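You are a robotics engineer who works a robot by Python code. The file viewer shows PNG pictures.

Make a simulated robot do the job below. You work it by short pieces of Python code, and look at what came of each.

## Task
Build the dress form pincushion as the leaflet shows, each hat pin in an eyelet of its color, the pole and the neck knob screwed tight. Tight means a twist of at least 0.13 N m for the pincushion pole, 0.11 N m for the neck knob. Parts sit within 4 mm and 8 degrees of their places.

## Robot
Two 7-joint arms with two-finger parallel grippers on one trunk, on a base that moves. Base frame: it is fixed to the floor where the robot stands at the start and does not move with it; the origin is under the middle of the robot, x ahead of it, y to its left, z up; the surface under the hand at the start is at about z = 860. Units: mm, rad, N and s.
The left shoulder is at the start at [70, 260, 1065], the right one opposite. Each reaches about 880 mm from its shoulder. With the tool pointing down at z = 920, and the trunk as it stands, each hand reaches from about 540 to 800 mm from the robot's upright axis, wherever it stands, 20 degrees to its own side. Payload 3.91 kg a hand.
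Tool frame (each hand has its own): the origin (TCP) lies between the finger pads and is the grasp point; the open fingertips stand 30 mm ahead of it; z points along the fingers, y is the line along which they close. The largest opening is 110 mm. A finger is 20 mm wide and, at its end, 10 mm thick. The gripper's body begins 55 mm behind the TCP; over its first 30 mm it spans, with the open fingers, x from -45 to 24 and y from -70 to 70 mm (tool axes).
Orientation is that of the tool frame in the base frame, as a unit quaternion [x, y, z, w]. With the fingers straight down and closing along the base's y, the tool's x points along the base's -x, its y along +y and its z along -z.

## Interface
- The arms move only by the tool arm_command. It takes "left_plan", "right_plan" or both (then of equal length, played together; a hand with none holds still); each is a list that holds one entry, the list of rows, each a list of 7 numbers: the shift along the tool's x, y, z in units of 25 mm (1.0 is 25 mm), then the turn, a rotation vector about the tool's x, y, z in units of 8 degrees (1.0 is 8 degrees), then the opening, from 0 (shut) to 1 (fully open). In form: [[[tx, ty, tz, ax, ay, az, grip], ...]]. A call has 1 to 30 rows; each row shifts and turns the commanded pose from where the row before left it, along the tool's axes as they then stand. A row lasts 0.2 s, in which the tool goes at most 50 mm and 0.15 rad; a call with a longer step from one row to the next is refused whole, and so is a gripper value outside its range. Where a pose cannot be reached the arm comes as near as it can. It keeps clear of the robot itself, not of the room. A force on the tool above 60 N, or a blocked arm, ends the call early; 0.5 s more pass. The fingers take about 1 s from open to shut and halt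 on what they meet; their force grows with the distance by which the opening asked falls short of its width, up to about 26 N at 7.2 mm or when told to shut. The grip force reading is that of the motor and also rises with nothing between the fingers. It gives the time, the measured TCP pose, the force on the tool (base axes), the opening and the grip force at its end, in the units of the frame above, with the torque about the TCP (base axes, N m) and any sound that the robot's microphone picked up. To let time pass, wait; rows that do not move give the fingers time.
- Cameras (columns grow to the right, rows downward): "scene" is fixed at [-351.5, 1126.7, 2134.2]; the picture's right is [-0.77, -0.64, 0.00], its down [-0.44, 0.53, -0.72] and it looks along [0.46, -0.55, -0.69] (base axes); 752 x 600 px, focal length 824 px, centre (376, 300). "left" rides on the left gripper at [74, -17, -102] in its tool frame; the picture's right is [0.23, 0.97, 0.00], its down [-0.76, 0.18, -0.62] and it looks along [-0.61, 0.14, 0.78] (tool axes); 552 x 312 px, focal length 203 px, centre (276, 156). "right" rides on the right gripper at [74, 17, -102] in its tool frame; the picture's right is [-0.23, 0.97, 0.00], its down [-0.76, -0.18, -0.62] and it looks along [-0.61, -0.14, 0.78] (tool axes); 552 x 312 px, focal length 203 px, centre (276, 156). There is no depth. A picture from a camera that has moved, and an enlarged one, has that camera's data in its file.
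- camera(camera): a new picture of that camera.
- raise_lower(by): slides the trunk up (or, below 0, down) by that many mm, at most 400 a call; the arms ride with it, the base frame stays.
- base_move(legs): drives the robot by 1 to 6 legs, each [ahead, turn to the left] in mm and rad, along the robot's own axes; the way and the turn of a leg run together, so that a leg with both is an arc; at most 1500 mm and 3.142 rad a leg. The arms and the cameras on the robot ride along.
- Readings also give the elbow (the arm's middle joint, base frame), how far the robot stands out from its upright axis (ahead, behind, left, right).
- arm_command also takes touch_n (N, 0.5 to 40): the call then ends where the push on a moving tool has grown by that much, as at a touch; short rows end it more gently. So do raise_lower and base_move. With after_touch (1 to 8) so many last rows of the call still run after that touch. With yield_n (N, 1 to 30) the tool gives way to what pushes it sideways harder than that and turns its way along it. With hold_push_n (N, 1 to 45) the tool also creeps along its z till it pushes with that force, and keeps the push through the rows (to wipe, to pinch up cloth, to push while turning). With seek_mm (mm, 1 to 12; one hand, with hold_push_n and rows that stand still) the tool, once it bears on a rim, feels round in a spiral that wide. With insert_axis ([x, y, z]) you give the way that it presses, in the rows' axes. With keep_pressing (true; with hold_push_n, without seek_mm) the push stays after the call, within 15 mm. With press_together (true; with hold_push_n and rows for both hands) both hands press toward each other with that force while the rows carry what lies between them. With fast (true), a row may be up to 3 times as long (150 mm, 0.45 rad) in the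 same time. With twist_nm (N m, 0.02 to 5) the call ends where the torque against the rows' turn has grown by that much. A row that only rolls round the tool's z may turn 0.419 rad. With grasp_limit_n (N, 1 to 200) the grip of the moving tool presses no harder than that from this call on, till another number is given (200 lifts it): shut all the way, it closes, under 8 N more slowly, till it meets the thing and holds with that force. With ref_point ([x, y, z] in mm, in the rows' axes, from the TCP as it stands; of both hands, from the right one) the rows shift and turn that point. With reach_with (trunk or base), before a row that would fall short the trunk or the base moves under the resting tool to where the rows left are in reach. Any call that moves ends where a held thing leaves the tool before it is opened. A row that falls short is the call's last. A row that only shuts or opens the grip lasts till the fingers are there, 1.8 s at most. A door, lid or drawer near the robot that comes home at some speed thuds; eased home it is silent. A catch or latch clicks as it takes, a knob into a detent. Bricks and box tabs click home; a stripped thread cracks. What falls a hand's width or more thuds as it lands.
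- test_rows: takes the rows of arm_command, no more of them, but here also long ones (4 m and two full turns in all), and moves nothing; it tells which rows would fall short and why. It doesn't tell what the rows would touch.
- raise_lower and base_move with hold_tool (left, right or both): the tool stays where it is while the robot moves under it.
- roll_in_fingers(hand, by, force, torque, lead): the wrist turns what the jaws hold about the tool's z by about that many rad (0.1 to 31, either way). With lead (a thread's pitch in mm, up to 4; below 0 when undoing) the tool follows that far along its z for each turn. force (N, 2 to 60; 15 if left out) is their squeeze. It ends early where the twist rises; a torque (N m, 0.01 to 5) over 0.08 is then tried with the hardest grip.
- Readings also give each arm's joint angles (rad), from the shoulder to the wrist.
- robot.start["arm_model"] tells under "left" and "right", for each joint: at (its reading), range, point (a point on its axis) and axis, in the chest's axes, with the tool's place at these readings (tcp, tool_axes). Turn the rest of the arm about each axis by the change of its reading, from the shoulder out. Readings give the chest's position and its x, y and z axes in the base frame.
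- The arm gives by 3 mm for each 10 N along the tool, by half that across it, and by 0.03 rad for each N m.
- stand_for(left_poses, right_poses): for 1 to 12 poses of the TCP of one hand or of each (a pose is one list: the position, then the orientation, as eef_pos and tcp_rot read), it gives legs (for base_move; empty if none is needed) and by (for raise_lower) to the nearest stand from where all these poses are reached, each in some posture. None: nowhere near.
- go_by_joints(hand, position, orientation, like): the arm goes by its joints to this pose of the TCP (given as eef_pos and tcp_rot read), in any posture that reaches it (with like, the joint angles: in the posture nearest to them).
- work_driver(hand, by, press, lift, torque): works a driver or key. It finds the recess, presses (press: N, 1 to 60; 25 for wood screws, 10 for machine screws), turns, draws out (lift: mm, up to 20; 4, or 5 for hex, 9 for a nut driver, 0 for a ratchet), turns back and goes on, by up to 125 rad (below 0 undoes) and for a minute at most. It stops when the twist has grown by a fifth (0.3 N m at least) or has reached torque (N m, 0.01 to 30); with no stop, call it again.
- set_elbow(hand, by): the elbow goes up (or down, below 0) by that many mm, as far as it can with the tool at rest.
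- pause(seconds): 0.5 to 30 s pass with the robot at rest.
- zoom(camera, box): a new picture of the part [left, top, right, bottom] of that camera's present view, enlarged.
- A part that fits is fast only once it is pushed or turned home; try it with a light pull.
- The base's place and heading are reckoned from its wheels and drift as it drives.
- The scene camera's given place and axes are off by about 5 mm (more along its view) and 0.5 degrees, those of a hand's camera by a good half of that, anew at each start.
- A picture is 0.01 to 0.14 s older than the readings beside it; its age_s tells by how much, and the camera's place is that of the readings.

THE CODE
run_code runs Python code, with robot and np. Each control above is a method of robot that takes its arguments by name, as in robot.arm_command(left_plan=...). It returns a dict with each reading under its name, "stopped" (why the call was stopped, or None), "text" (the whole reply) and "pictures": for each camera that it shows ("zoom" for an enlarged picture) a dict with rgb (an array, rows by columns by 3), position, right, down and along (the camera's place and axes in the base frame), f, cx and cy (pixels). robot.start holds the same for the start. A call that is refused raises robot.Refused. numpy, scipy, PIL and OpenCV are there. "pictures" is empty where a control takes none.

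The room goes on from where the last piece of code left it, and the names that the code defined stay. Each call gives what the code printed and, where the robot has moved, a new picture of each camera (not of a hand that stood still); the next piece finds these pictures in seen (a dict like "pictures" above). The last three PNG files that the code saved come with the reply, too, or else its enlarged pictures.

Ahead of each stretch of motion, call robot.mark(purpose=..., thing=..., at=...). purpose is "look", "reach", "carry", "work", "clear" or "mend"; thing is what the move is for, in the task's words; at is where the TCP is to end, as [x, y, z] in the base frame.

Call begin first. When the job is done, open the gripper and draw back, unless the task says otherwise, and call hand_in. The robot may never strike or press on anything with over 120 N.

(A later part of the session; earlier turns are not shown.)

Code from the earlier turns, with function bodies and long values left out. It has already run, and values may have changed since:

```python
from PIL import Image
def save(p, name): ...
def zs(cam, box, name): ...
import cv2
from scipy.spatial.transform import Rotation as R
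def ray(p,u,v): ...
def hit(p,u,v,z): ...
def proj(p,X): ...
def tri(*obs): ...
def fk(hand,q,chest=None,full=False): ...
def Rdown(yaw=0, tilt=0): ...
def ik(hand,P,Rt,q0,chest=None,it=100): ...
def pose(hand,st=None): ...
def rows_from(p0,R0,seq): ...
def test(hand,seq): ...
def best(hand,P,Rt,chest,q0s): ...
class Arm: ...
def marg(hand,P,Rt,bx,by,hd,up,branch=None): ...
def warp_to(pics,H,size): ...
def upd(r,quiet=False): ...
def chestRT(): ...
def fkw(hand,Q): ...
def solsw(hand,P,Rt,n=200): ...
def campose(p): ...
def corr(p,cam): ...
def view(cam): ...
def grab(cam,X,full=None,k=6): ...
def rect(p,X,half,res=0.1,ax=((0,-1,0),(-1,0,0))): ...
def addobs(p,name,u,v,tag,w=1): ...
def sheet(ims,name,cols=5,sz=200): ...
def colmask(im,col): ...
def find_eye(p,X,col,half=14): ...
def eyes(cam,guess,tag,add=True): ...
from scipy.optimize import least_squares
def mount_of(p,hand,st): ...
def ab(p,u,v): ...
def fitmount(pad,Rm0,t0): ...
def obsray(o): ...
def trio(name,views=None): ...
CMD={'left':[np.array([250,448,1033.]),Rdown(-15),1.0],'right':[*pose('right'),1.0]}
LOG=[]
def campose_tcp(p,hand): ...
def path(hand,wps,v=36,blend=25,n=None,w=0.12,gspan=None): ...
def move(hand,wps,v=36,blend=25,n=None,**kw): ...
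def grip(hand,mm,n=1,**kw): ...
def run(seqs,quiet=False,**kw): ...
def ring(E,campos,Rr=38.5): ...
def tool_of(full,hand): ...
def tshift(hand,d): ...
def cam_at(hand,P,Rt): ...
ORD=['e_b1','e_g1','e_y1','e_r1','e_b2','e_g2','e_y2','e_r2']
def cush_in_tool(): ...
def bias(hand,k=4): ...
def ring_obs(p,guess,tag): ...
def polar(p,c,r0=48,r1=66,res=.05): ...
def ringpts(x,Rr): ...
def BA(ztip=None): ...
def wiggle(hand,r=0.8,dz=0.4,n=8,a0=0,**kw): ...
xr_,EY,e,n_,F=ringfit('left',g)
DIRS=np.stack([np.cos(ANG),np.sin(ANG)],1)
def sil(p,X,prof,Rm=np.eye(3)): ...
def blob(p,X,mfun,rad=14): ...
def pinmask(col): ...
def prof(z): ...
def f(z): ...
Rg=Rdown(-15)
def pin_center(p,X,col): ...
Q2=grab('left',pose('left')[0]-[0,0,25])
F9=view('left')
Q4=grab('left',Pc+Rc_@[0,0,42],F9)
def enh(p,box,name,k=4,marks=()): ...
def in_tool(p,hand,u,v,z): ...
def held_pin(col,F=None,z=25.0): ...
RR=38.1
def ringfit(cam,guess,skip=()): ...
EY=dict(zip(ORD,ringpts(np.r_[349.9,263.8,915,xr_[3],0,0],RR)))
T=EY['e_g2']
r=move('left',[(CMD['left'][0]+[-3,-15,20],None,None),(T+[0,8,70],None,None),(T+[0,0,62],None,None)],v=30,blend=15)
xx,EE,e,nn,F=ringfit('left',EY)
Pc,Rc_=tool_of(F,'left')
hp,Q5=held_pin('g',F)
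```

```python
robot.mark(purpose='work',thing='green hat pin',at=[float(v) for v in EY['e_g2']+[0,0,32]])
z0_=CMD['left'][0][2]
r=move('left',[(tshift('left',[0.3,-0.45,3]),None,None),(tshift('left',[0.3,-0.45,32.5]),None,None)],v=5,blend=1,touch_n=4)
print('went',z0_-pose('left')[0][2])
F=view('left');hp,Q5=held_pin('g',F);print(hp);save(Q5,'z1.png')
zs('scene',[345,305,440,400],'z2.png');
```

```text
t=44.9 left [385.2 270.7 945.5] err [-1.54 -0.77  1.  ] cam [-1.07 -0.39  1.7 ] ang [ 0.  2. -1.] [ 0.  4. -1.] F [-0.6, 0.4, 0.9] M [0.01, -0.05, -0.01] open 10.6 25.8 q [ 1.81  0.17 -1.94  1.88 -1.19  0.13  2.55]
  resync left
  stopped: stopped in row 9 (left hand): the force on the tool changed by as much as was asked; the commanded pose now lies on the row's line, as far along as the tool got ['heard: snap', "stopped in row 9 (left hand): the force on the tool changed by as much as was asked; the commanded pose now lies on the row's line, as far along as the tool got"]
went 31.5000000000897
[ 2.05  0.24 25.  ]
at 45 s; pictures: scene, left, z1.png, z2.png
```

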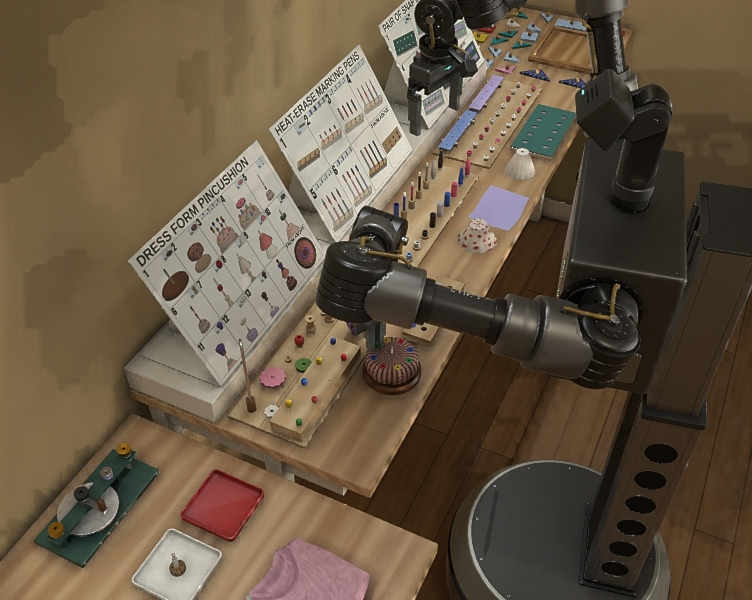

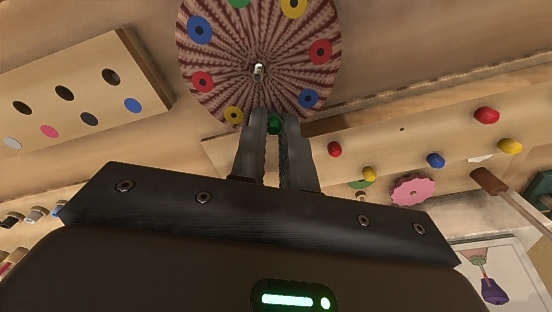

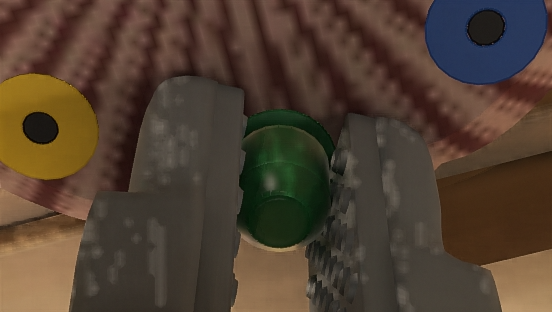

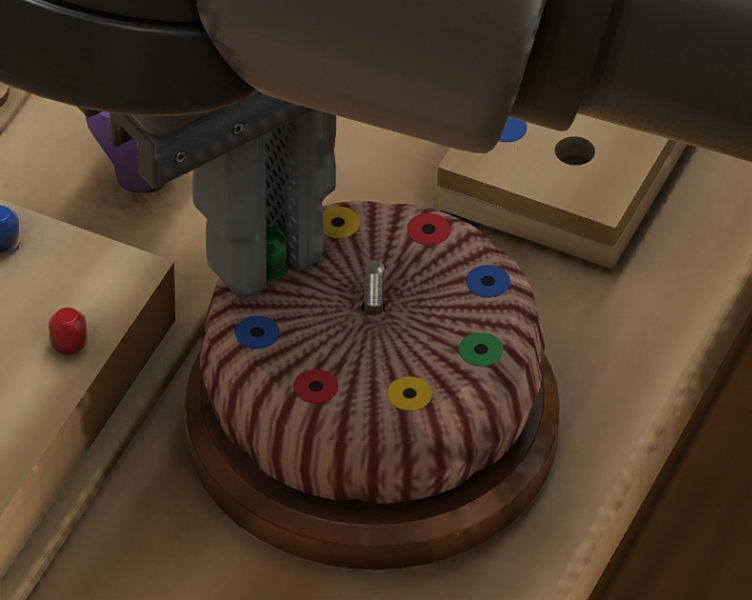

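```python
import re
def run(seqs,quiet=False,**kw):
    plans={h+'_plan':[rows_from(CMD[h][0],CMD[h][1],[(p,Rm,min(1,max(0,g))) for p,Rm,g in sq])] for h,sq in seqs.items()}
    r=robot.arm_command(**plans,**kw);upd(r,True)
    for h,sq in seqs.items():
        start=list(CMD[h]);P,Rt=pose(h);CMD[h]=[np.array(sq[-1][0]),sq[-1][1],min(1,max(0,sq[-1][2]))]
        Pc,Rc_=campose_tcp(robot.camera(camera=h)['pictures'][h],h);Pm=(P+Pc)/2
        m=re.search(r'stopped in row (\d+)',r['stopped'] or '')
        if m and "row's line" in r['stopped']:
            i=int(m.group(1))-1;a=(sq[i-1] if i else start);d=sq[i][0]-a[0]
            if np.linalg.norm(d)>1e-3:
                d=d/np.linalg.norm(d);CMD[h][0]=a[0]+d*((Pm-[0,0,.4]-a[0])@d)
            else: CMD[h][0]=np.array(a[0])
            CMD[h][2]=sq[i][2]
            if np.linalg.norm(R.from_matrix(Rt@CMD[h][1].T).as_rotvec())>.015: CMD[h][1]=R.from_matrix([Rt,Rc_]).mean().as_matrix()
        e=P-CMD[h][0];ec=Pc-CMD[h][0];ea=R.from_matrix(Rt@CMD[h][1].T).as_rotvec()*1000;eca=R.from_matrix(Rc_@CMD[h][1].T).as_rotvec()*1000
        LOG.append((h,CMD[h][0].copy(),e,ec,ea,eca))
        if not quiet: print(f"t={r['time']} {h} {P} err {(e+ec)/2} ang {((ea+eca)/2).round()} F {r[h+'_ft_force']} M {r[h+'_moment']} open {r[h+'_opening']} {r[h+'_grasp_force']} q {np.array(r[h+'_joint angles'])}")
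        if np.linalg.norm(e+ec)/2>3.5 or np.linalg.norm(ea)>20:
            CMD[h][0]=Pm;CMD[h][1]=R.from_matrix([Rt,Rc_]).mean().as_matrix();print('  resync',h)
    extra=[l[:150] for l in r['text'].split('\n') if not l.startswith(('time','left_','right_','trunk tr','robot x','stands out','chest','left joints allow','right joints allow'))]
    if extra: print('  ',extra)
    return r
CMD['left'][0]=np.array([386.74,271.47,945.5])
g1=np.array([410.0,383.2,908.5]);stp=np.array([-15.3,58.7,0]);rb=np.array([46.7,-19.2,0])
PIN={'r1':g1-stp,'g1':g1,'r2':g1+stp,'g2':g1+2*stp,'b1':g1+rb-stp,'y1':g1+rb,'b2':g1+rb+stp,'y2':g1+rb+2*stp}
COL={'r':'red','g':'green','b':'blue','y':'yellow'};DONE=['e_g2'];fl=lambda v:[float(a) for a in v]
def release_pin():
    robot.mark(purpose='clear',thing='hat pin',at=fl(CMD['left'][0]+[0,0,28]))
    return grip('left',19,quiet=True)
def do_pin(k,eye,yaw=-15):
    col=COL[k[0]]+' hat pin';X=PIN[k];Rp=Rdown(yaw);G=np.r_[X[0]+.4,X[1],926.6]
    release_pin()
    robot.mark(purpose='reach',thing=col,at=fl(G))
    p0=CMD['left'][0]
    r=move('left',[([p0[0],p0[1],978],None,19/110),([G[0],G[1],968],Rp,27/110),([G[0],G[1],940],Rp,27/110),(G,Rp,26/110)],v=32,blend=14,quiet=True)
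    if r['stopped']: return False
    r=grip('left',0)
    if not 9.5<r['left_opening']<12: print('bad grip');return False
    hp,Q=held_pin(k[0],z=25.0);print('head',hp);ims=[enh(Q,(190,60,370,280),None,k=2)]
    if abs(hp[0])>4 or abs(hp[1])>1.5: Image.fromarray(ims[0]).save('z1.png');return False
    tip=np.array([hp[0]-.2,.25,56.5]);T=EY[eye];H=T-Rg@[tip[0],tip[1],0]+[.6,0,62]
    robot.mark(purpose='carry',thing=col,at=fl(H-[0,0,31]))
    far=eye in('e_g2','e_b2','e_r1');zc=994 if far else 1001
    r=move('left',[(G+[0,0,34],None,None),([G[0],G[1],zc],None,None),([H[0],H[1],zc],Rg,None),(H,Rg,None)],v=32,blend=14)
    if r['stopped']: return False
    xx,EE,e,nn,F=ringfit('left',EY,skip=DONE);Pc,Rc_=tool_of(F,'left');et=Rc_.T@(EE[eye]-Pc);print('ring',xx[:4],round(e,2),nn,'eyelet in tool',et)
    p=grab('left',Pc+Rc_@[0,0,45],F);ims.append(enh(p,(190,40,370,260),None,k=2,marks=proj(p,[Pc+Rc_@tip,Pc+Rc_@[tip[0],tip[1],et[2]]])))
    d=et-tip;d[0]-=0.3
    if np.hypot(*d[:2])>3.5 or not 3<d[2]<10 or eye not in nn: Image.fromarray(np.hstack(ims)).save('z1.png');return False
    robot.mark(purpose='work',thing=col,at=fl(tshift('left',[d[0],d[1],d[2]+24.5])))
    z0_=CMD['left'][0][2]
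    r=move('left',[(tshift('left',[d[0],d[1],3]),None,None),(tshift('left',[d[0],d[1],d[2]+26.5]),None,None)],v=5,blend=1,touch_n=4)
    went=z0_-CMD['left'][0][2];print('depth',round(went-d[2],1))
    F=view('left');Pc,Rc_=tool_of(F,'left');ims.append(enh(grab('left',Pc+Rc_@[0,0,33],F),(190,60,370,280),None,k=2));Image.fromarray(np.hstack(ims)).save('z1.png')
    ok='snap' in r['text'] and went-d[2]>22.5
    if ok: DONE.append(eye)
    return ok
print(do_pin('g2','e_g1'))
```

```text
t=49.5 left [378.9 501.3 925.8] err [-0.5   0.42  0.21] ang [-4.  3. -4.] F [-0.5, 0.0, 1.0] M [-0.02, 0.02, 0.04] open 10.8 25.7 q [ 1.82  0.56 -2.12  1.62 -1.15  0.19  1.9 ]
head [ 3.19 -0.05 25.  ]
t=52.8 left [314.2 253.8 977.8] err [-1.54 -1.16  1.95] ang [-1. -1. -3.] F [-0.4, 0.6, -0.4] M [-0.04, 0.02, 0.02] open 10.8 26.4 q [ 1.89  0.21 -1.87  2.2  -1.21  0.12  2.82]
ring [349.1  262.66 915.65  -2.15] 0.02 ['e_g1', 'e_y1', 'e_r1'] eyelet in tool [ 3.42  0.8  64.43]
t=54.3 left [314.1 253.9 967.2] err [-1.   -1.39  0.4 ] ang [-1. -1. -3.] F [-1.0, -0.8, -0.3] M [-0.01, 0.01, 0.06] open 10.8 26.3 q [ 1.86  0.21 -1.88  2.2  -1.21  0.09  2.81]
   ["stopped in row 5 (left hand): the force on the tool changed by as much as was asked; the commanded pose now lies on the row's line, as far along as th"]
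depth 2.3
False
at 54 s; pictures: scene, left, z1.png
```

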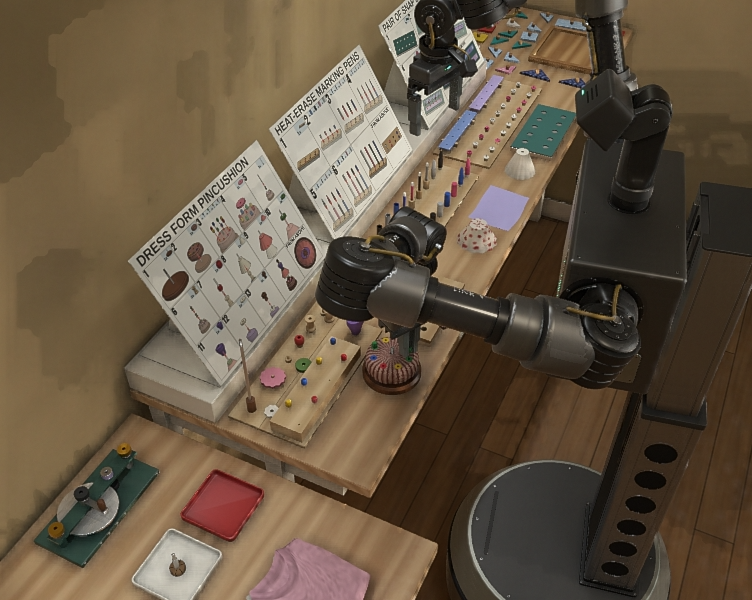

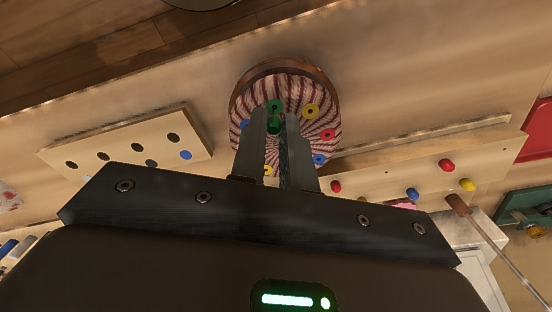

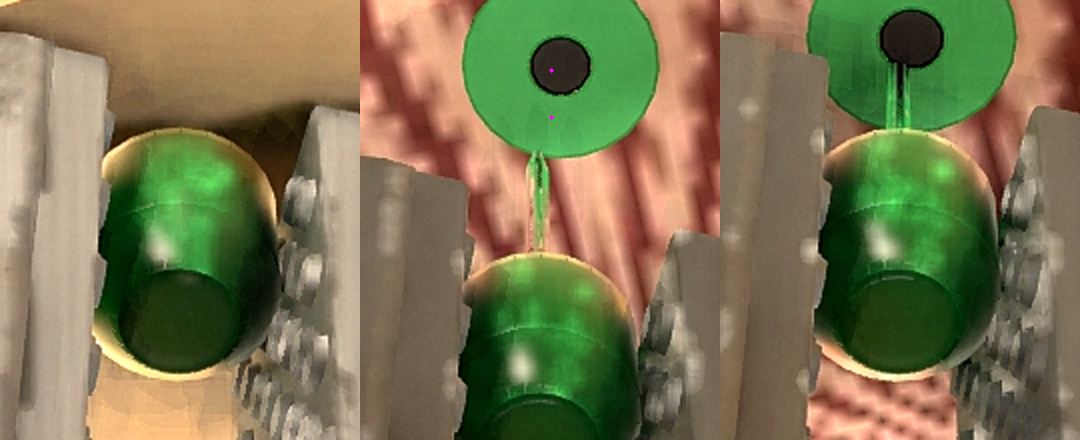

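```python
robot.mark(purpose='mend',thing='green hat pin',at=fl(CMD['left'][0]+[0,0,7]))
r=move('left',[(CMD['left'][0]+[0,0,7],None,None)],v=6)
def look_pin(eye,col):
    global LP
    xx,EE,e,nn,F=ringfit('left',EY,skip=DONE);Pc,Rc_=tool_of(F,'left');et=Rc_.T@(EE[eye]-Pc);print('ring',xx[:4],round(e,2),nn,'eyelet in tool',et)
    p=grab('left',Pc+Rc_@[0,0,42],F);box=(215,40,345,290);c=enh(p,box,None,k=4)
    for i in range(0,c.shape[0],100): c[i,:12]=255;c[i,-12:]=255
    Image.fromarray(c).save('z1.png');LP=dict(p=p,box=box,et=et,eye=eye,col=col,xx=xx,Rc=Rc_)
    return et
look_pin('e_g1','green')
zs('scene',[365,325,425,373],'z2.png');
```

```text
t=55.3 left [314.2 253.5 975.3] err [-0.77 -0.68  1.95] ang [-0. -2. -3.] F [-0.2, 0.6, 0.3] M [-0.03, -0.03, -0.01] open 10.8 26.0 q [ 1.88  0.22 -1.87  2.2  -1.21  0.11  2.82]
ring [350.17 265.26 915.15  -2.13] 0.01 ['e_g1', 'e_y1', 'e_r1'] eyelet in tool [ 3.56 -0.14 61.07]
at 55 s; pictures: scene, left, z1.png, z2.png
```

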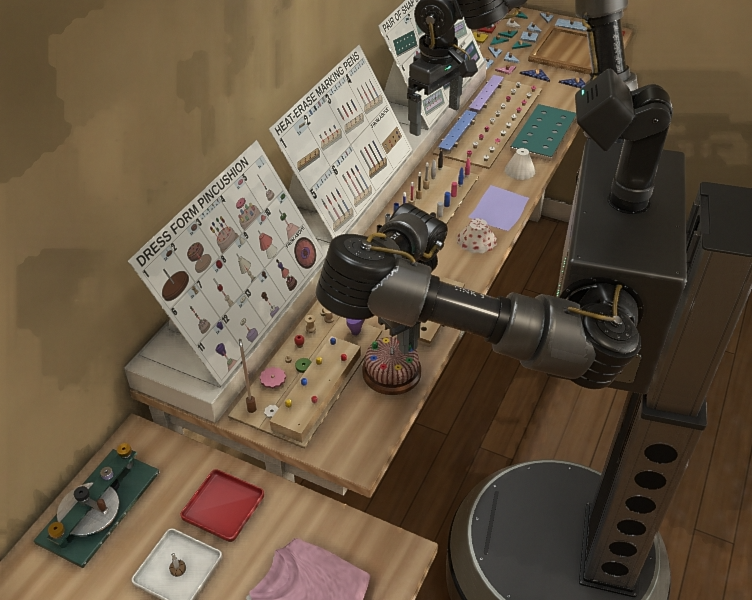

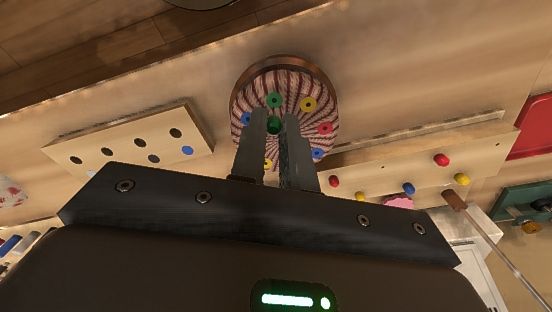

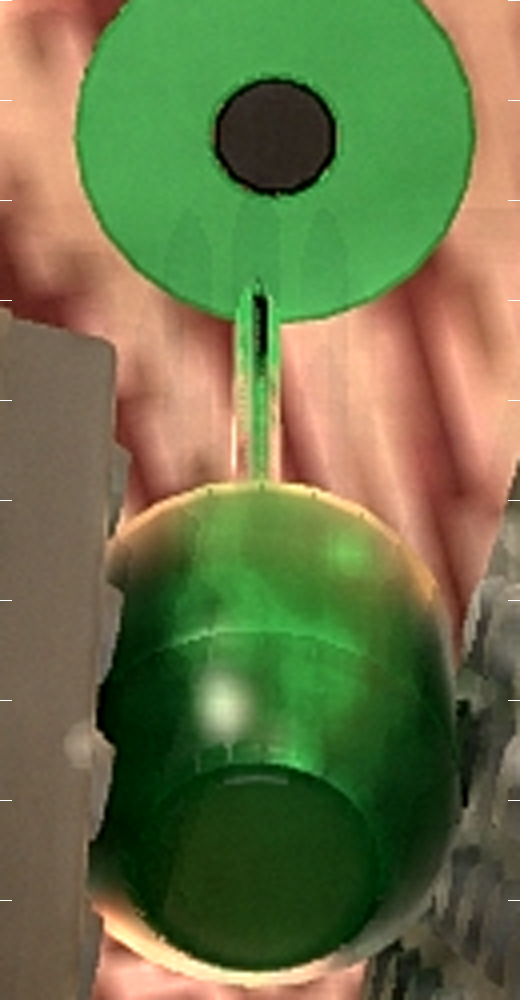

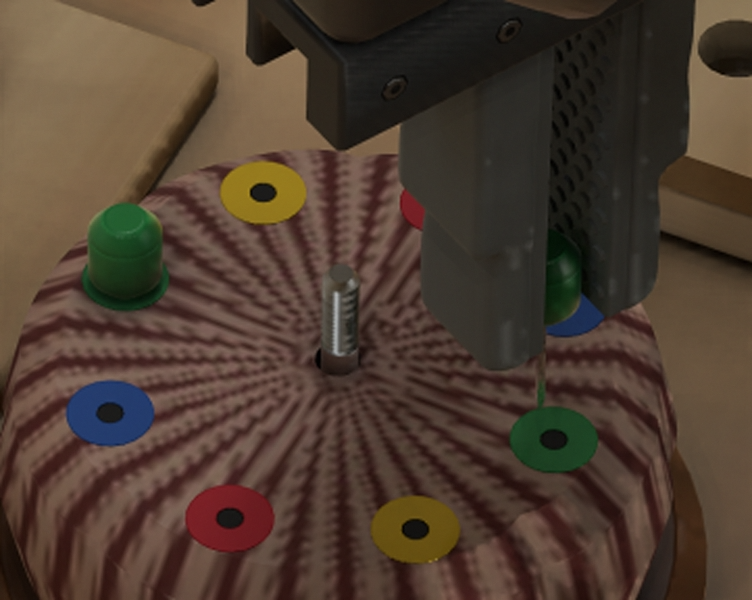

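```python
def insert_pin(tip_px,top_px):
    p,box,et,eye=LP['p'],LP['box'],LP['et'],LP['eye']
    tip=in_tool(p,'left',box[0]+tip_px[0]/4,box[1]+tip_px[1]/4,56.5);top=in_tool(p,'left',box[0]+top_px[0]/4,box[1]+top_px[1]/4,18)
    d=et-tip;d[0]-=0.3;print('tip',tip,'top',top,'d',d)
    assert np.hypot(*d[:2])<4.5 and np.hypot(*(tip-top)[:2])<2
    robot.mark(purpose='work',thing=LP['col']+' hat pin',at=fl(tshift('left',[d[0],d[1],d[2]+24.5])))
    z0_=CMD['left'][0][2];dz=max(0.5,d[2]-3.0)
    first=path('left',[(tshift('left',[d[0],d[1],dz]),None,None)],n=1 if np.hypot(*d[:2])<1.2 else 2)
    L=d[2]+26.5-dz;k=int(np.ceil(L/4.6));p1=first[-1][0]
    seq=first+[(p1+CMD['left'][1]@[0,0,L*(i+1)/k],CMD['left'][1],0) for i in range(k)]
    r=run({'left':seq},touch_n=4)
    went=z0_-CMD['left'][0][2];print('depth',round(went-d[2],1))
    F=view('left');Pc,Rc_=tool_of(F,'left');enh(grab('left',Pc+Rc_@[0,0,33],F),(190,60,370,280),'z0.png',k=2)
    ok='snap' in r['text'] and went-d[2]>22.5
    if ok: DONE.append(eye)
    return ok
def fetch_pin(k,eye,yaw=-15):
    col=COL[k[0]]+' hat pin';X=PIN[k];Rp=Rdown(yaw);G=np.r_[X[0]+.4,X[1],926.6]
    release_pin()
    robot.mark(purpose='reach',thing=col,at=fl(G))
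    p0=CMD['left'][0]
    r=move('left',[([p0[0],p0[1],978],None,19/110),([G[0],G[1],972],Rp,27/110),([G[0],G[1],940],Rp,27/110),(G,Rp,26/110)],v=32,blend=14,quiet=True)
    assert not r['stopped']
    r=grip('left',0)
    assert 9.5<r['left_opening']<12
    T=EY[eye];H=T+[.9,0.3,61]
    robot.mark(purpose='carry',thing=col,at=fl(H-[0,0,30]))
    zc=994 if eye in('e_g2','e_b2','e_r1') else 1001
    r=move('left',[(G+[0,0,34],None,None),([G[0],G[1],zc],None,None),([H[0],H[1],zc],Rg,None),(H,Rg,None)],v=32,blend=14)
    assert not r['stopped']
    look_pin(eye,COL[k[0]])
EY=dict(zip(ORD,ringpts(np.r_[350.0,264.6,915,-2.135,0,0],RR)))
if insert_pin((258,280),(262,865)): fetch_pin('y1','e_y2')
```

```text
tip [ 0.32  0.01 56.5 ] top [ 0.41  0.32 18.  ] d [ 2.94 -0.15  4.57]
t=57.9 left [311.3 255.2 946.9] err [-1.14 -1.27  0.4 ] ang [-0. -2. -3.] F [0.7, -0.3, 0.6] M [0.0, -0.01, -0.01] open 10.8 26.0 q [ 1.81  0.21 -1.9   2.19 -1.21  0.04  2.81]
   ['heard: snap', "stopped in row 9 (left hand): the force on the tool changed by as much as was asked; the commanded pose now lies on the row's line, as far along as th"]
depth 22.4
at 58 s; pictures: scene, left, z0.png
```

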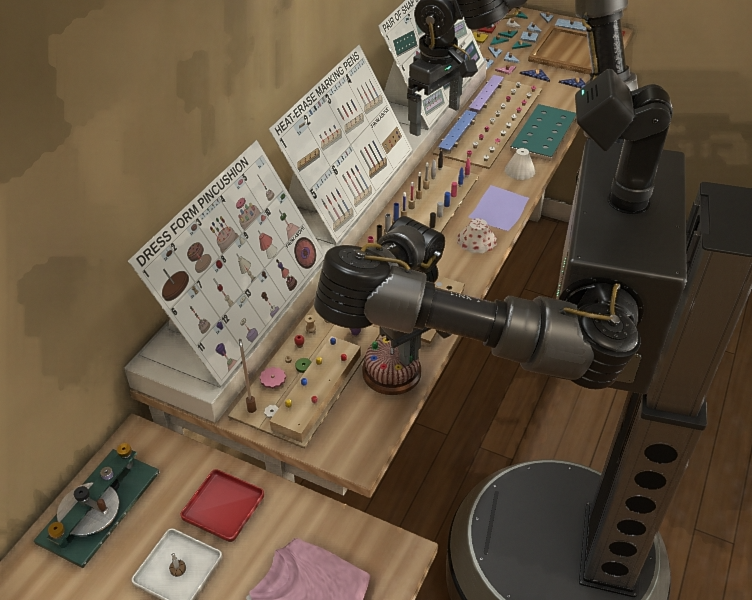

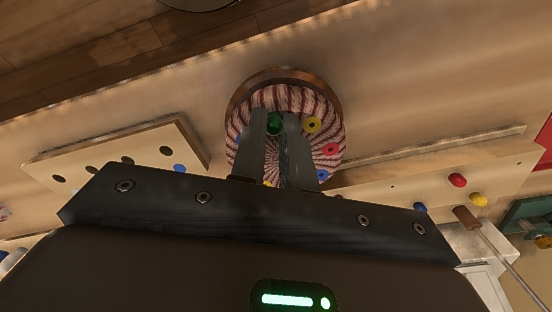

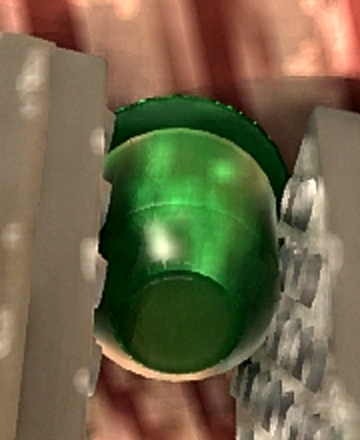

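```python
DONE.append('e_g1')
def zmeas(): return LOG[-1][1][2]+(LOG[-1][2][2]+LOG[-1][3][2])/2
def insert_pin(tip_px,top_px):
    p,box,et,eye=LP['p'],LP['box'],LP['et'],LP['eye']
    tip=in_tool(p,'left',box[0]+tip_px[0]/4,box[1]+tip_px[1]/4,56.5);top=in_tool(p,'left',box[0]+top_px[0]/4,box[1]+top_px[1]/4,18)
    d=et-tip;d[0]-=0.3;print('tip',tip,'top',top,'d',d)
    assert np.hypot(*d[:2])<4.5 and np.hypot(*(tip-top)[:2])<2
    robot.mark(purpose='work',thing=LP['col']+' hat pin',at=fl(tshift('left',[d[0],d[1],d[2]+24.5])))
    z0_=zmeas();dz=max(0.5,d[2]-3.0)
    first=path('left',[(tshift('left',[d[0],d[1],dz]),None,None)],n=1 if np.hypot(*d[:2])<1.2 else 2)
    L=d[2]+27-dz;k=int(np.ceil(L/4.6));p1=first[-1][0]
    seq=first+[(p1+CMD['left'][1]@[0,0,L*(i+1)/k],CMD['left'][1],0) for i in range(k)]
    r=run({'left':seq},touch_n=4)
    went=z0_-zmeas();print('depth',round(went-d[2],1))
    F=view('left');Pc,Rc_=tool_of(F,'left');enh(grab('left',Pc+Rc_@[0,0,33],F),(190,60,370,280),'z0.png',k=2)
    ok='snap' in r['text'] and went-d[2]>22.3
    if ok: DONE.append(eye)
    return ok
fetch_pin('y1','e_y2')
```

```text
t=61.9 left [455.8 363.2 924.9] err [-0.67 -1.01 -0.44] ang [ 0. -1. -5.] F [0.6, -0.7, 0.4] M [-0.03, 0.02, -0.02] open 10.7 26.0 q [ 1.78  0.21 -2.05  1.5  -1.15  0.23  2.14]
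t=64.3 left [382.1 245.6 976.4] err [-0.57  0.1   0.55] ang [ 1. -1. -4.] F [0.0, 0.0, 0.3] M [-0.01, 0.04, -0.03] open 10.7 26.3 q [ 1.89  0.12 -1.92  1.92 -1.17  0.2   2.64]
ring [349.03 262.56 914.4   -2.12] 0.02 ['e_b1', 'e_r1', 'e_b2', 'e_y2', 'e_r2'] eyelet in tool [ 1.12 -1.29 62.26]
at 64 s; pictures: scene, left, z1.png
```

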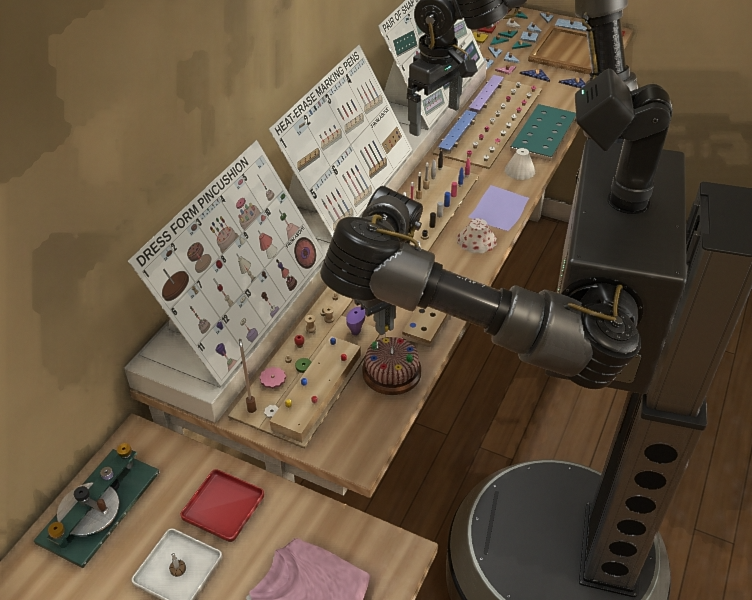

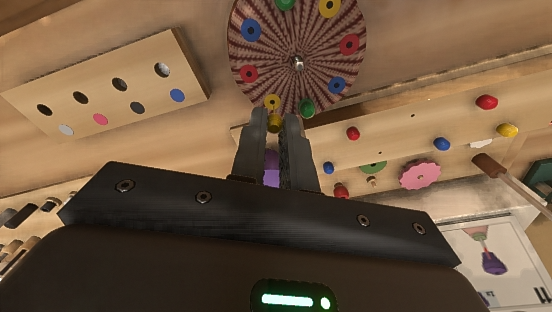

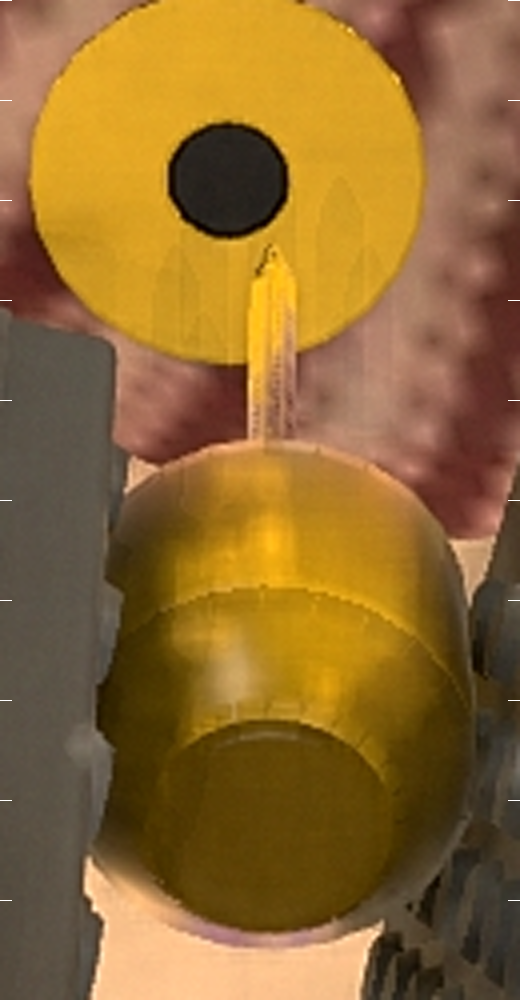

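```python
EY=dict(zip(ORD,ringpts(np.r_[349.7,263.4,915,-2.122,0,0],RR)))
if insert_pin((273,243),(273,825)): fetch_pin('y2','e_y1',yaw=12)
```

```text
tip [ 1.76  0.2  56.5 ] top [ 1.75  0.32 18.  ] d [-0.94 -1.49  5.76]
t=66.9 left [382.2 243.3 945.3] err [-0.75  0.06  0.4 ] ang [ 1. -1. -4.] F [0.3, 0.0, -0.6] M [-0.01, 0.02, -0.01] open 10.7 26.4 q [ 1.83  0.11 -1.95  1.9  -1.16  0.13  2.63]
   ['heard: snap', "stopped in row 9 (left hand): the force on the tool changed by as much as was asked; the commanded pose now lies on the row's line, as far along as th"]
depth 24.2
t=71.4 left [425.2 480.9 926.7] err [-1.54 -1.12  0.32] ang [-2.  5. -2.] F [0.1, 1.8, 1.5] M [0.02, -0.03, 0.03] open 10.8 25.9 q [ 1.8   0.42 -2.12  1.46 -1.15  0.26  2.36]
t=74.5 left [317.2 283.5 975.9] err [-0.84 -0.72  0.18] ang [ 2. -0. -1.] F [0.7, -0.3, 0.4] M [0.0, 0.02, 0.05] open 10.8 26.3 q [ 1.9   0.28 -1.91  2.19 -1.19  0.12  2.74]
ring [348.83 262.64 914.37  -2.12] 0.01 ['e_b1', 'e_y1', 'e_r2'] eyelet in tool [ 0.89 -0.06 62.05]
at 75 s; pictures: scene, left, z0.png, z1.png
```

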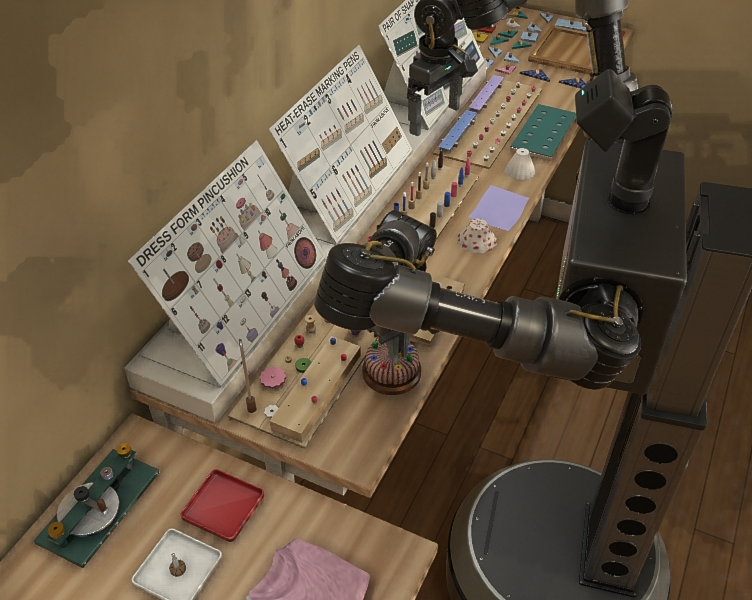

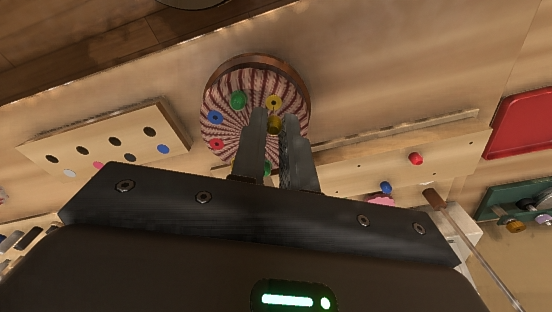

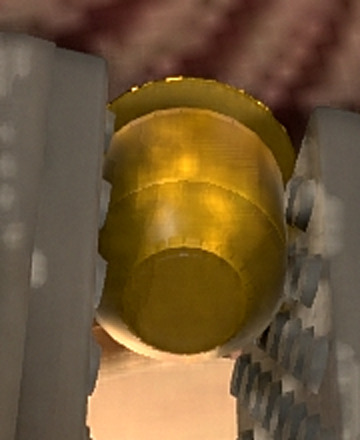

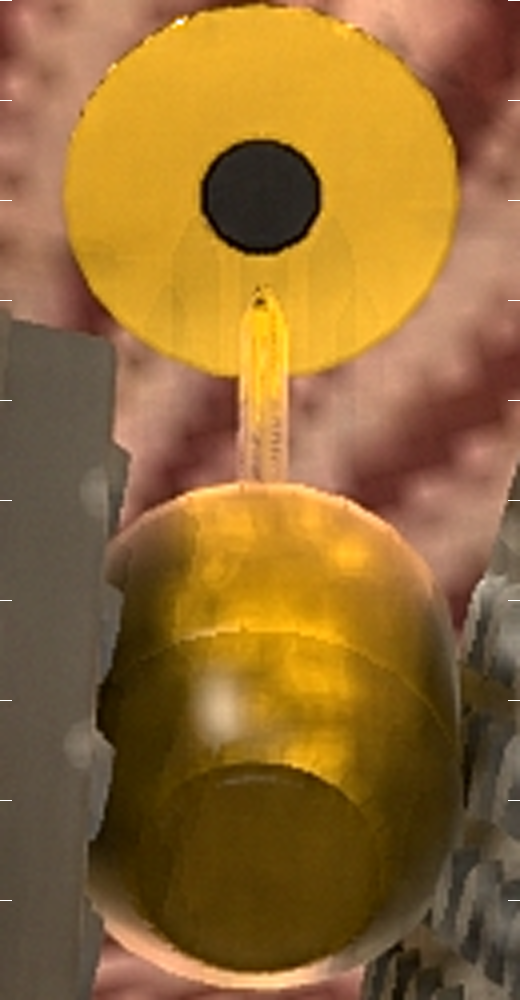

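```python
if insert_pin((264,283),(264,868)): fetch_pin('r1','e_r2')
```

```text
tip [ 0.25  0.23 56.5 ] top [ 0.32  0.4  18.  ] d [ 0.34 -0.29  5.55]
t=76.9 left [316.9 282.9 945.8] err [-0.6  -0.23  0.4 ] ang [ 1. -0. -1.] F [0.4, 1.2, 1.1] M [-0.03, 0.02, 0.01] open 10.8 26.0 q [ 1.84  0.27 -1.96  2.17 -1.17  0.04  2.72]
   ['heard: snap', "stopped in row 8 (left hand): the force on the tool changed by as much as was asked; the commanded pose now lies on the row's line, as far along as th"]
depth 24.4
t=81.0 left [424.1 323.4 927.1] err [-0.85 -2.05  0.6 ] ang [ 1.  1. -1.] F [-0.6, -0.8, 0.4] M [-0.01, 0.02, -0.03] open 11.0 25.9 q [ 1.79  0.21 -2.02  1.68 -1.15  0.17  2.32]
t=83.3 left [359.  225.2 975.7] err [-1.03 -1.75  0.69] ang [-0.  1. -1.] F [0.7, 0.4, -0.6] M [0.01, -0.02, -0.01] open 11.0 26.2 q [ 1.87  0.11 -1.87  2.01 -1.21  0.16  2.75]
ring [348.26 261.55 915.55  -2.12] 0.03 ['e_b1', 'e_r1', 'e_b2', 'e_r2'] eyelet in tool [ 0.41 -0.16 62.18]
at 83 s; pictures: scene, left, z0.png, z1.png
```

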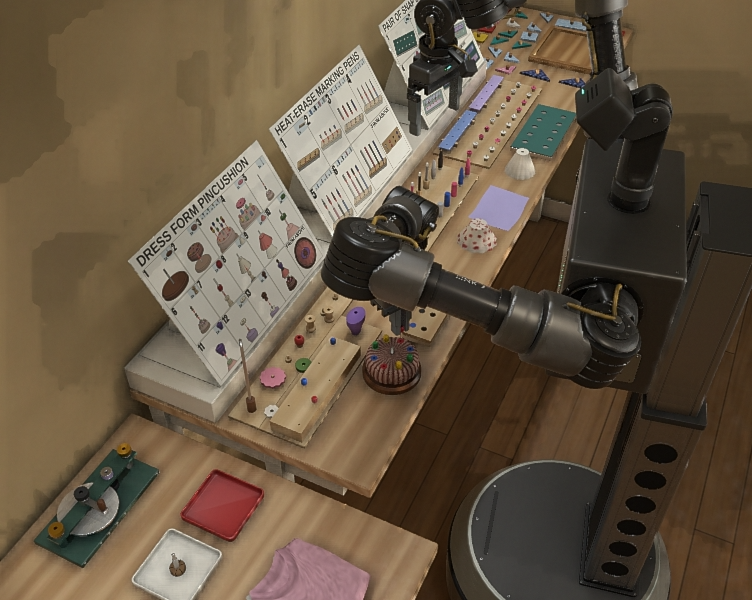

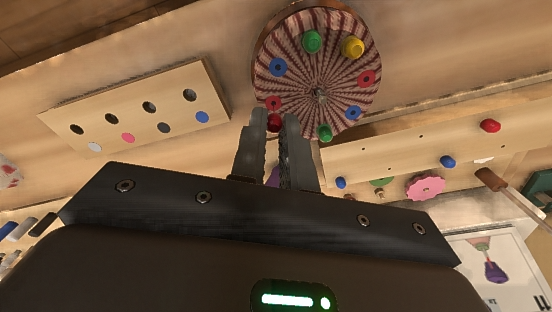

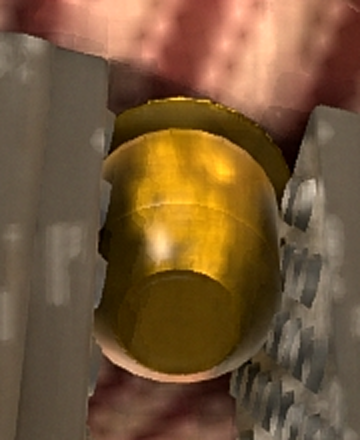

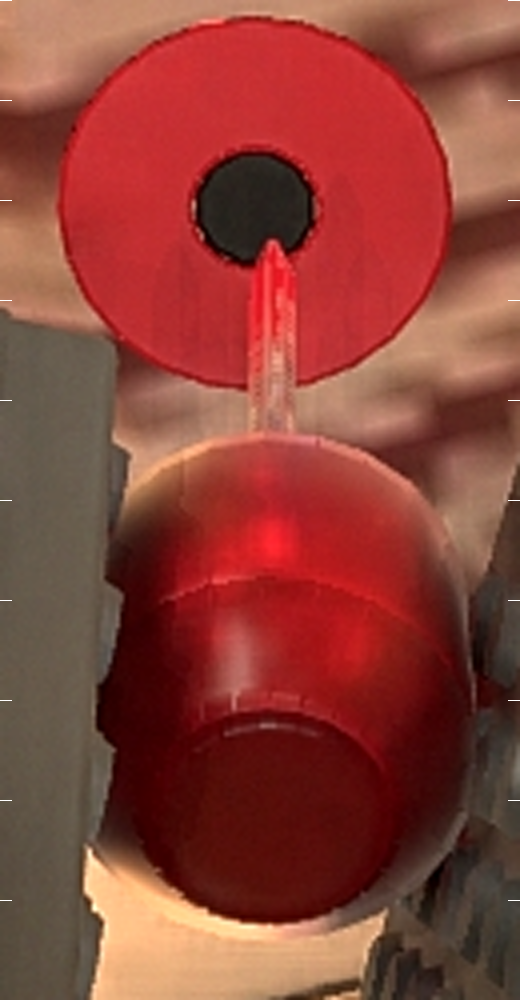

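```python
print(LP['xx'][:3]-LOG[-1][3],LOG[-1][4],LOG[-1][5])
if insert_pin((273,238),(273,816)): fetch_pin('r2','e_r1');print(LP['xx'][:3]-LOG[-1][3])
```

```text
[349.88 263.61 913.86] [ 0.    0.   -1.06] [-0.07  1.54 -1.02]
tip [ 1.93  0.16 56.5 ] top [ 2.04  0.26 18.  ] d [-1.82 -0.32  5.68]
t=85.6 left [361.  225.9 953.7] err [-0.11 -0.85  0.4 ] ang [ 1.  2. -1.] F [0.9, 0.5, -0.6] M [0.03, 0.0, 0.0] open 11.0 25.9 q [ 1.83  0.1  -1.89  1.99 -1.2   0.12  2.73]
   ["stopped in row 9 (left hand): the force on the tool changed by as much as was asked; the commanded pose now lies on the row's line, as far along as th"]
depth 16.7
at 86 s; pictures: scene, left, z0.png
```

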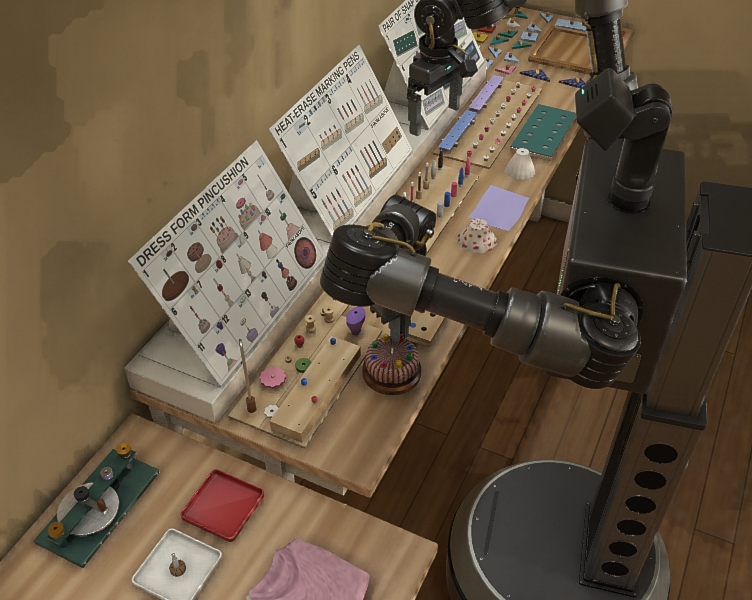

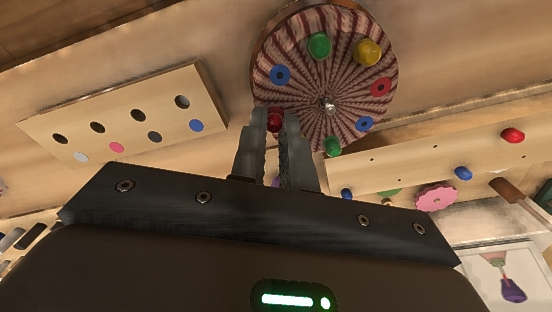

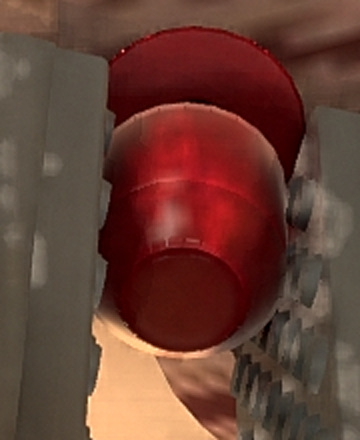

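```python
def push_home(L,tn=9,dy=0):
    p1=CMD['left'][0];k=int(np.ceil(L/4));z0_=zmeas()
    r=run({'left':[(p1+CMD['left'][1]@[0,dy,L*(i+1)/k],CMD['left'][1],0) for i in range(k)]},touch_n=tn);print('more',z0_-zmeas())
    F=view('left');Pc,Rc_=tool_of(F,'left');enh(grab('left',Pc+Rc_@[0,0,33],F),(190,60,370,280),'z0.png',k=2)
    return r
r=push_home(10,8,0.4)
```

```text
t=86.6 left [359.6 225.4 946.4] err [-0.91 -0.74  3.08] ang [ 1.  2. -1.] F [-1.6, 0.2, 4.5] M [0.0, 0.0, 0.03] open 11.0 26.0 q [ 1.81  0.1  -1.9   1.98 -1.2   0.1   2.73]
   ['heard: snap']
more 7.319663581644022
at 87 s; pictures: scene, left, z0.png
```

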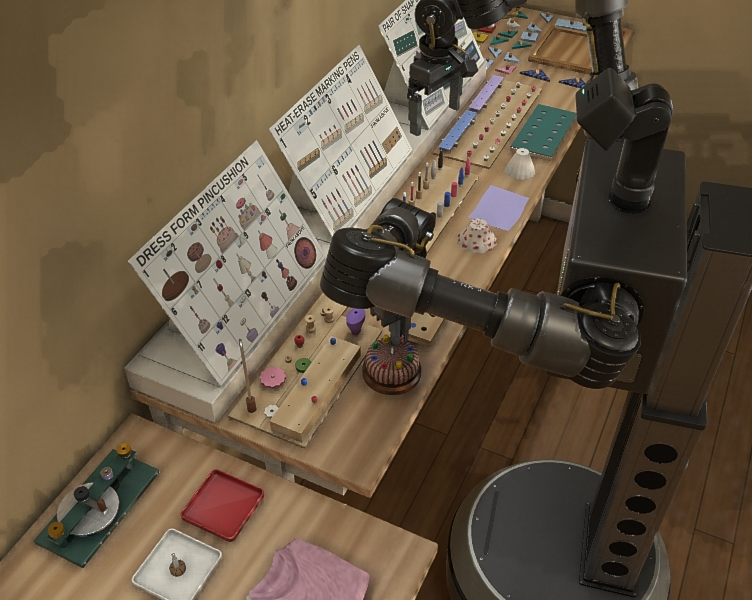

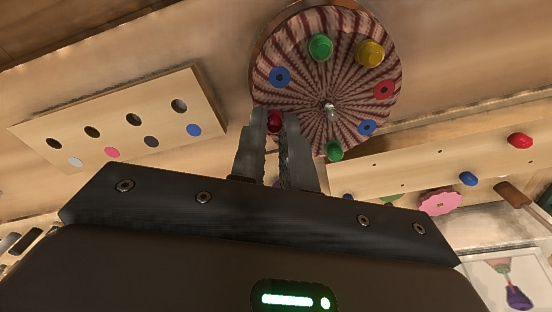

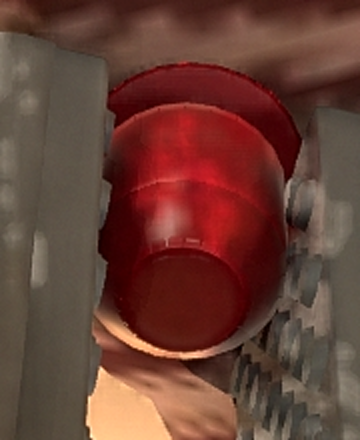

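```python
DONE.append('e_r2')
def insert_pin(tip_px,top_px):
    p,box,et,eye=LP['p'],LP['box'],LP['et'],LP['eye']
    tip=in_tool(p,'left',box[0]+tip_px[0]/4,box[1]+tip_px[1]/4,56.5);top=in_tool(p,'left',box[0]+top_px[0]/4,box[1]+top_px[1]/4,18)
    d=et-tip;print('tip',tip,'top',top,'d',d)
    assert np.hypot(*d[:2])<4.5 and np.hypot(*(tip-top)[:2])<2
    robot.mark(purpose='work',thing=LP['col']+' hat pin',at=fl(tshift('left',[d[0],d[1],d[2]+24.5])))
    z0_=zmeas();dz=max(0.5,d[2]-3.0)
    first=path('left',[(tshift('left',[d[0],d[1],dz]),None,None)],n=1 if np.hypot(*d[:2])<1.2 else 2)
    L=d[2]+26-dz;k=int(np.ceil(L/4.6));p1=first[-1][0]
    seq=first+[(p1+CMD['left'][1]@[0,0,L*(i+1)/k],CMD['left'][1],0) for i in range(k)]
    r=run({'left':seq},touch_n=7)
    went=z0_-zmeas();print('depth',round(went-d[2],1))
    F=view('left');Pc,Rc_=tool_of(F,'left');enh(grab('left',Pc+Rc_@[0,0,33],F),(190,60,370,280),'z0.png',k=2)
    ok='snap' in r['text'] and went-d[2]>22
    if ok: DONE.append(eye)
    return ok
fetch_pin('r2','e_r1');print(LP['xx'][:3]-LOG[-1][3])
```

```text
t=91.8 left [394.5 441.2 927.1] err [-0.85 -0.76  0.62] ang [-2.  3. -3.] F [-1.1, 0.7, 0.3] M [-0.01, -0.03, 0.02] open 11.1 26.4 q [ 1.8   0.46 -2.08  1.68 -1.15  0.17  2.06]
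t=94.2 left [340.  301.6 975.7] err [-0.6   0.69  0.83] ang [-3.  3. -2.] F [0.3, -0.6, -0.4] M [0.0, 0.02, 0.02] open 11.1 26.5 q [ 1.89  0.31 -1.91  2.09 -1.21  0.14  2.61]
ring [350.01 263.85 915.32  -2.09] 0.0 ['e_b1', 'e_r1'] eyelet in tool [ 1.73 -0.93 62.67]
[349.46 263.31 913.35]
at 94 s; pictures: scene, left, z1.png
```

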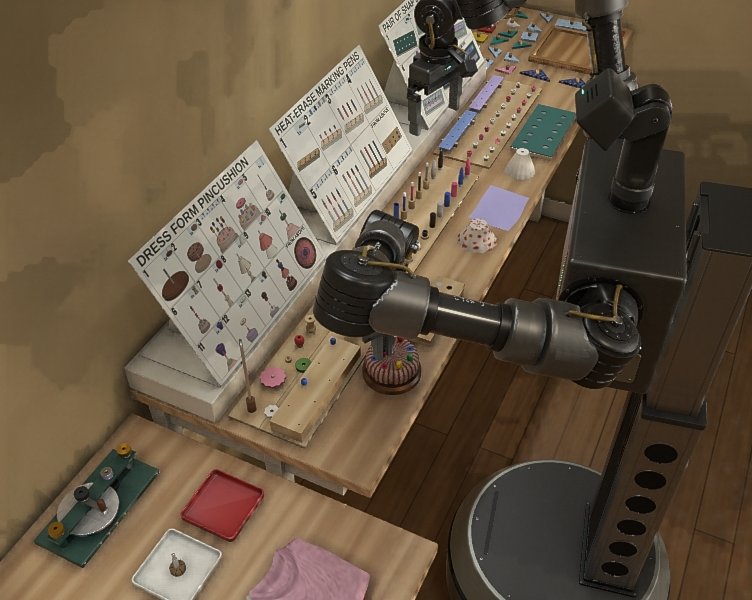

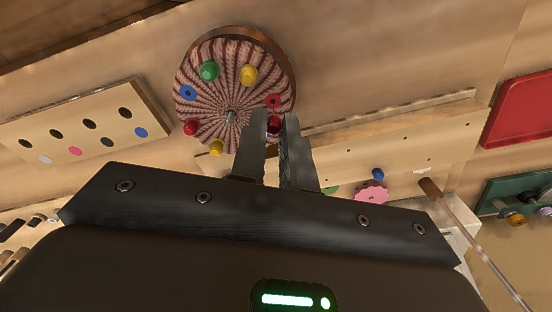

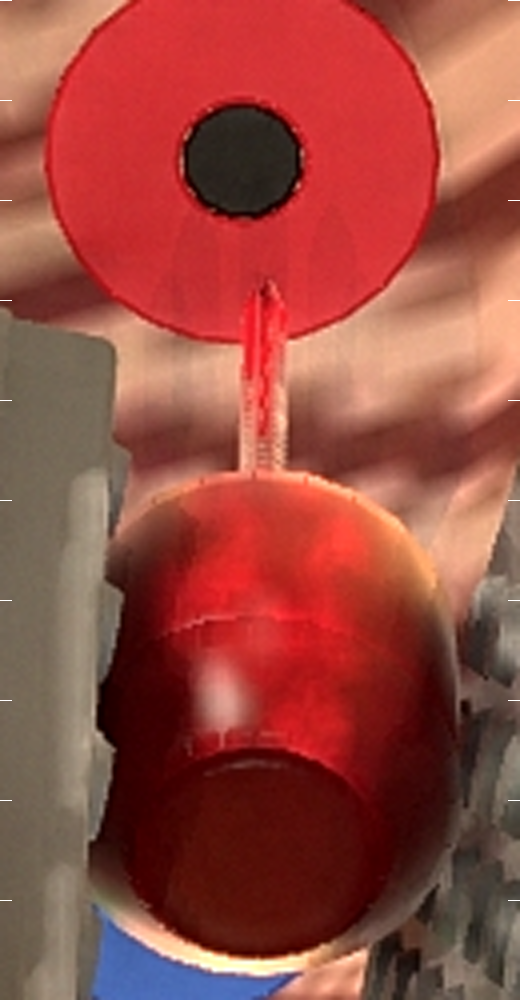

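```python
EY=dict(zip(ORD,ringpts(np.r_[349.6,263.4,915,-2.09,0,0],RR)))
if insert_pin((267,275),(262,851)): fetch_pin('b1','e_b1');print(LP['xx'][:3]-LOG[-1][3])
```

```text
tip [ 0.57  0.27 56.5 ] top [ 0.86  0.21 18.  ] d [ 1.17 -1.2   6.17]
t=96.9 left [339.8 299.4 946. ] err [-0.31 -0.8   0.4 ] ang [-3.  2. -3.] F [-0.1, 1.1, 0.6] M [-0.01, -0.01, -0.02] open 11.1 26.4 q [ 1.82  0.3  -1.94  2.07 -1.2   0.07  2.6 ]
   ['heard: snap', "stopped in row 9 (left hand): the force on the tool changed by as much as was asked; the commanded pose now lies on the row's line, as far along as th"]
depth 23.9
t=101.2 left [471.8 305.1 925.9] err [-0.08 -0.14  0.25] ang [ 1. -3.  4.] F [-0.2, -0.8, -1.0] M [-0.01, -0.01, 0.04] open 11.0 25.6 q [ 1.75  0.09 -2.01  1.45 -1.18  0.23  2.23]
t=103.9 left [329.8 228.7 975.4] err [-1.56 -1.42 -0.35] ang [-1.  2. -0.] F [0.1, -0.1, 0.6] M [0.0, -0.03, 0.01] open 11.0 26.0 q [ 1.9   0.14 -1.88  2.13 -1.18  0.14  2.83]
ring [348.38 262.62 914.39  -2.1 ] 0.0 ['e_b1', 'e_b2'] eyelet in tool [ 0.77 -0.13 61.49]
[349.71 263.53 914.5 ]
at 104 s; pictures: scene, left, z0.png, z1.png
```

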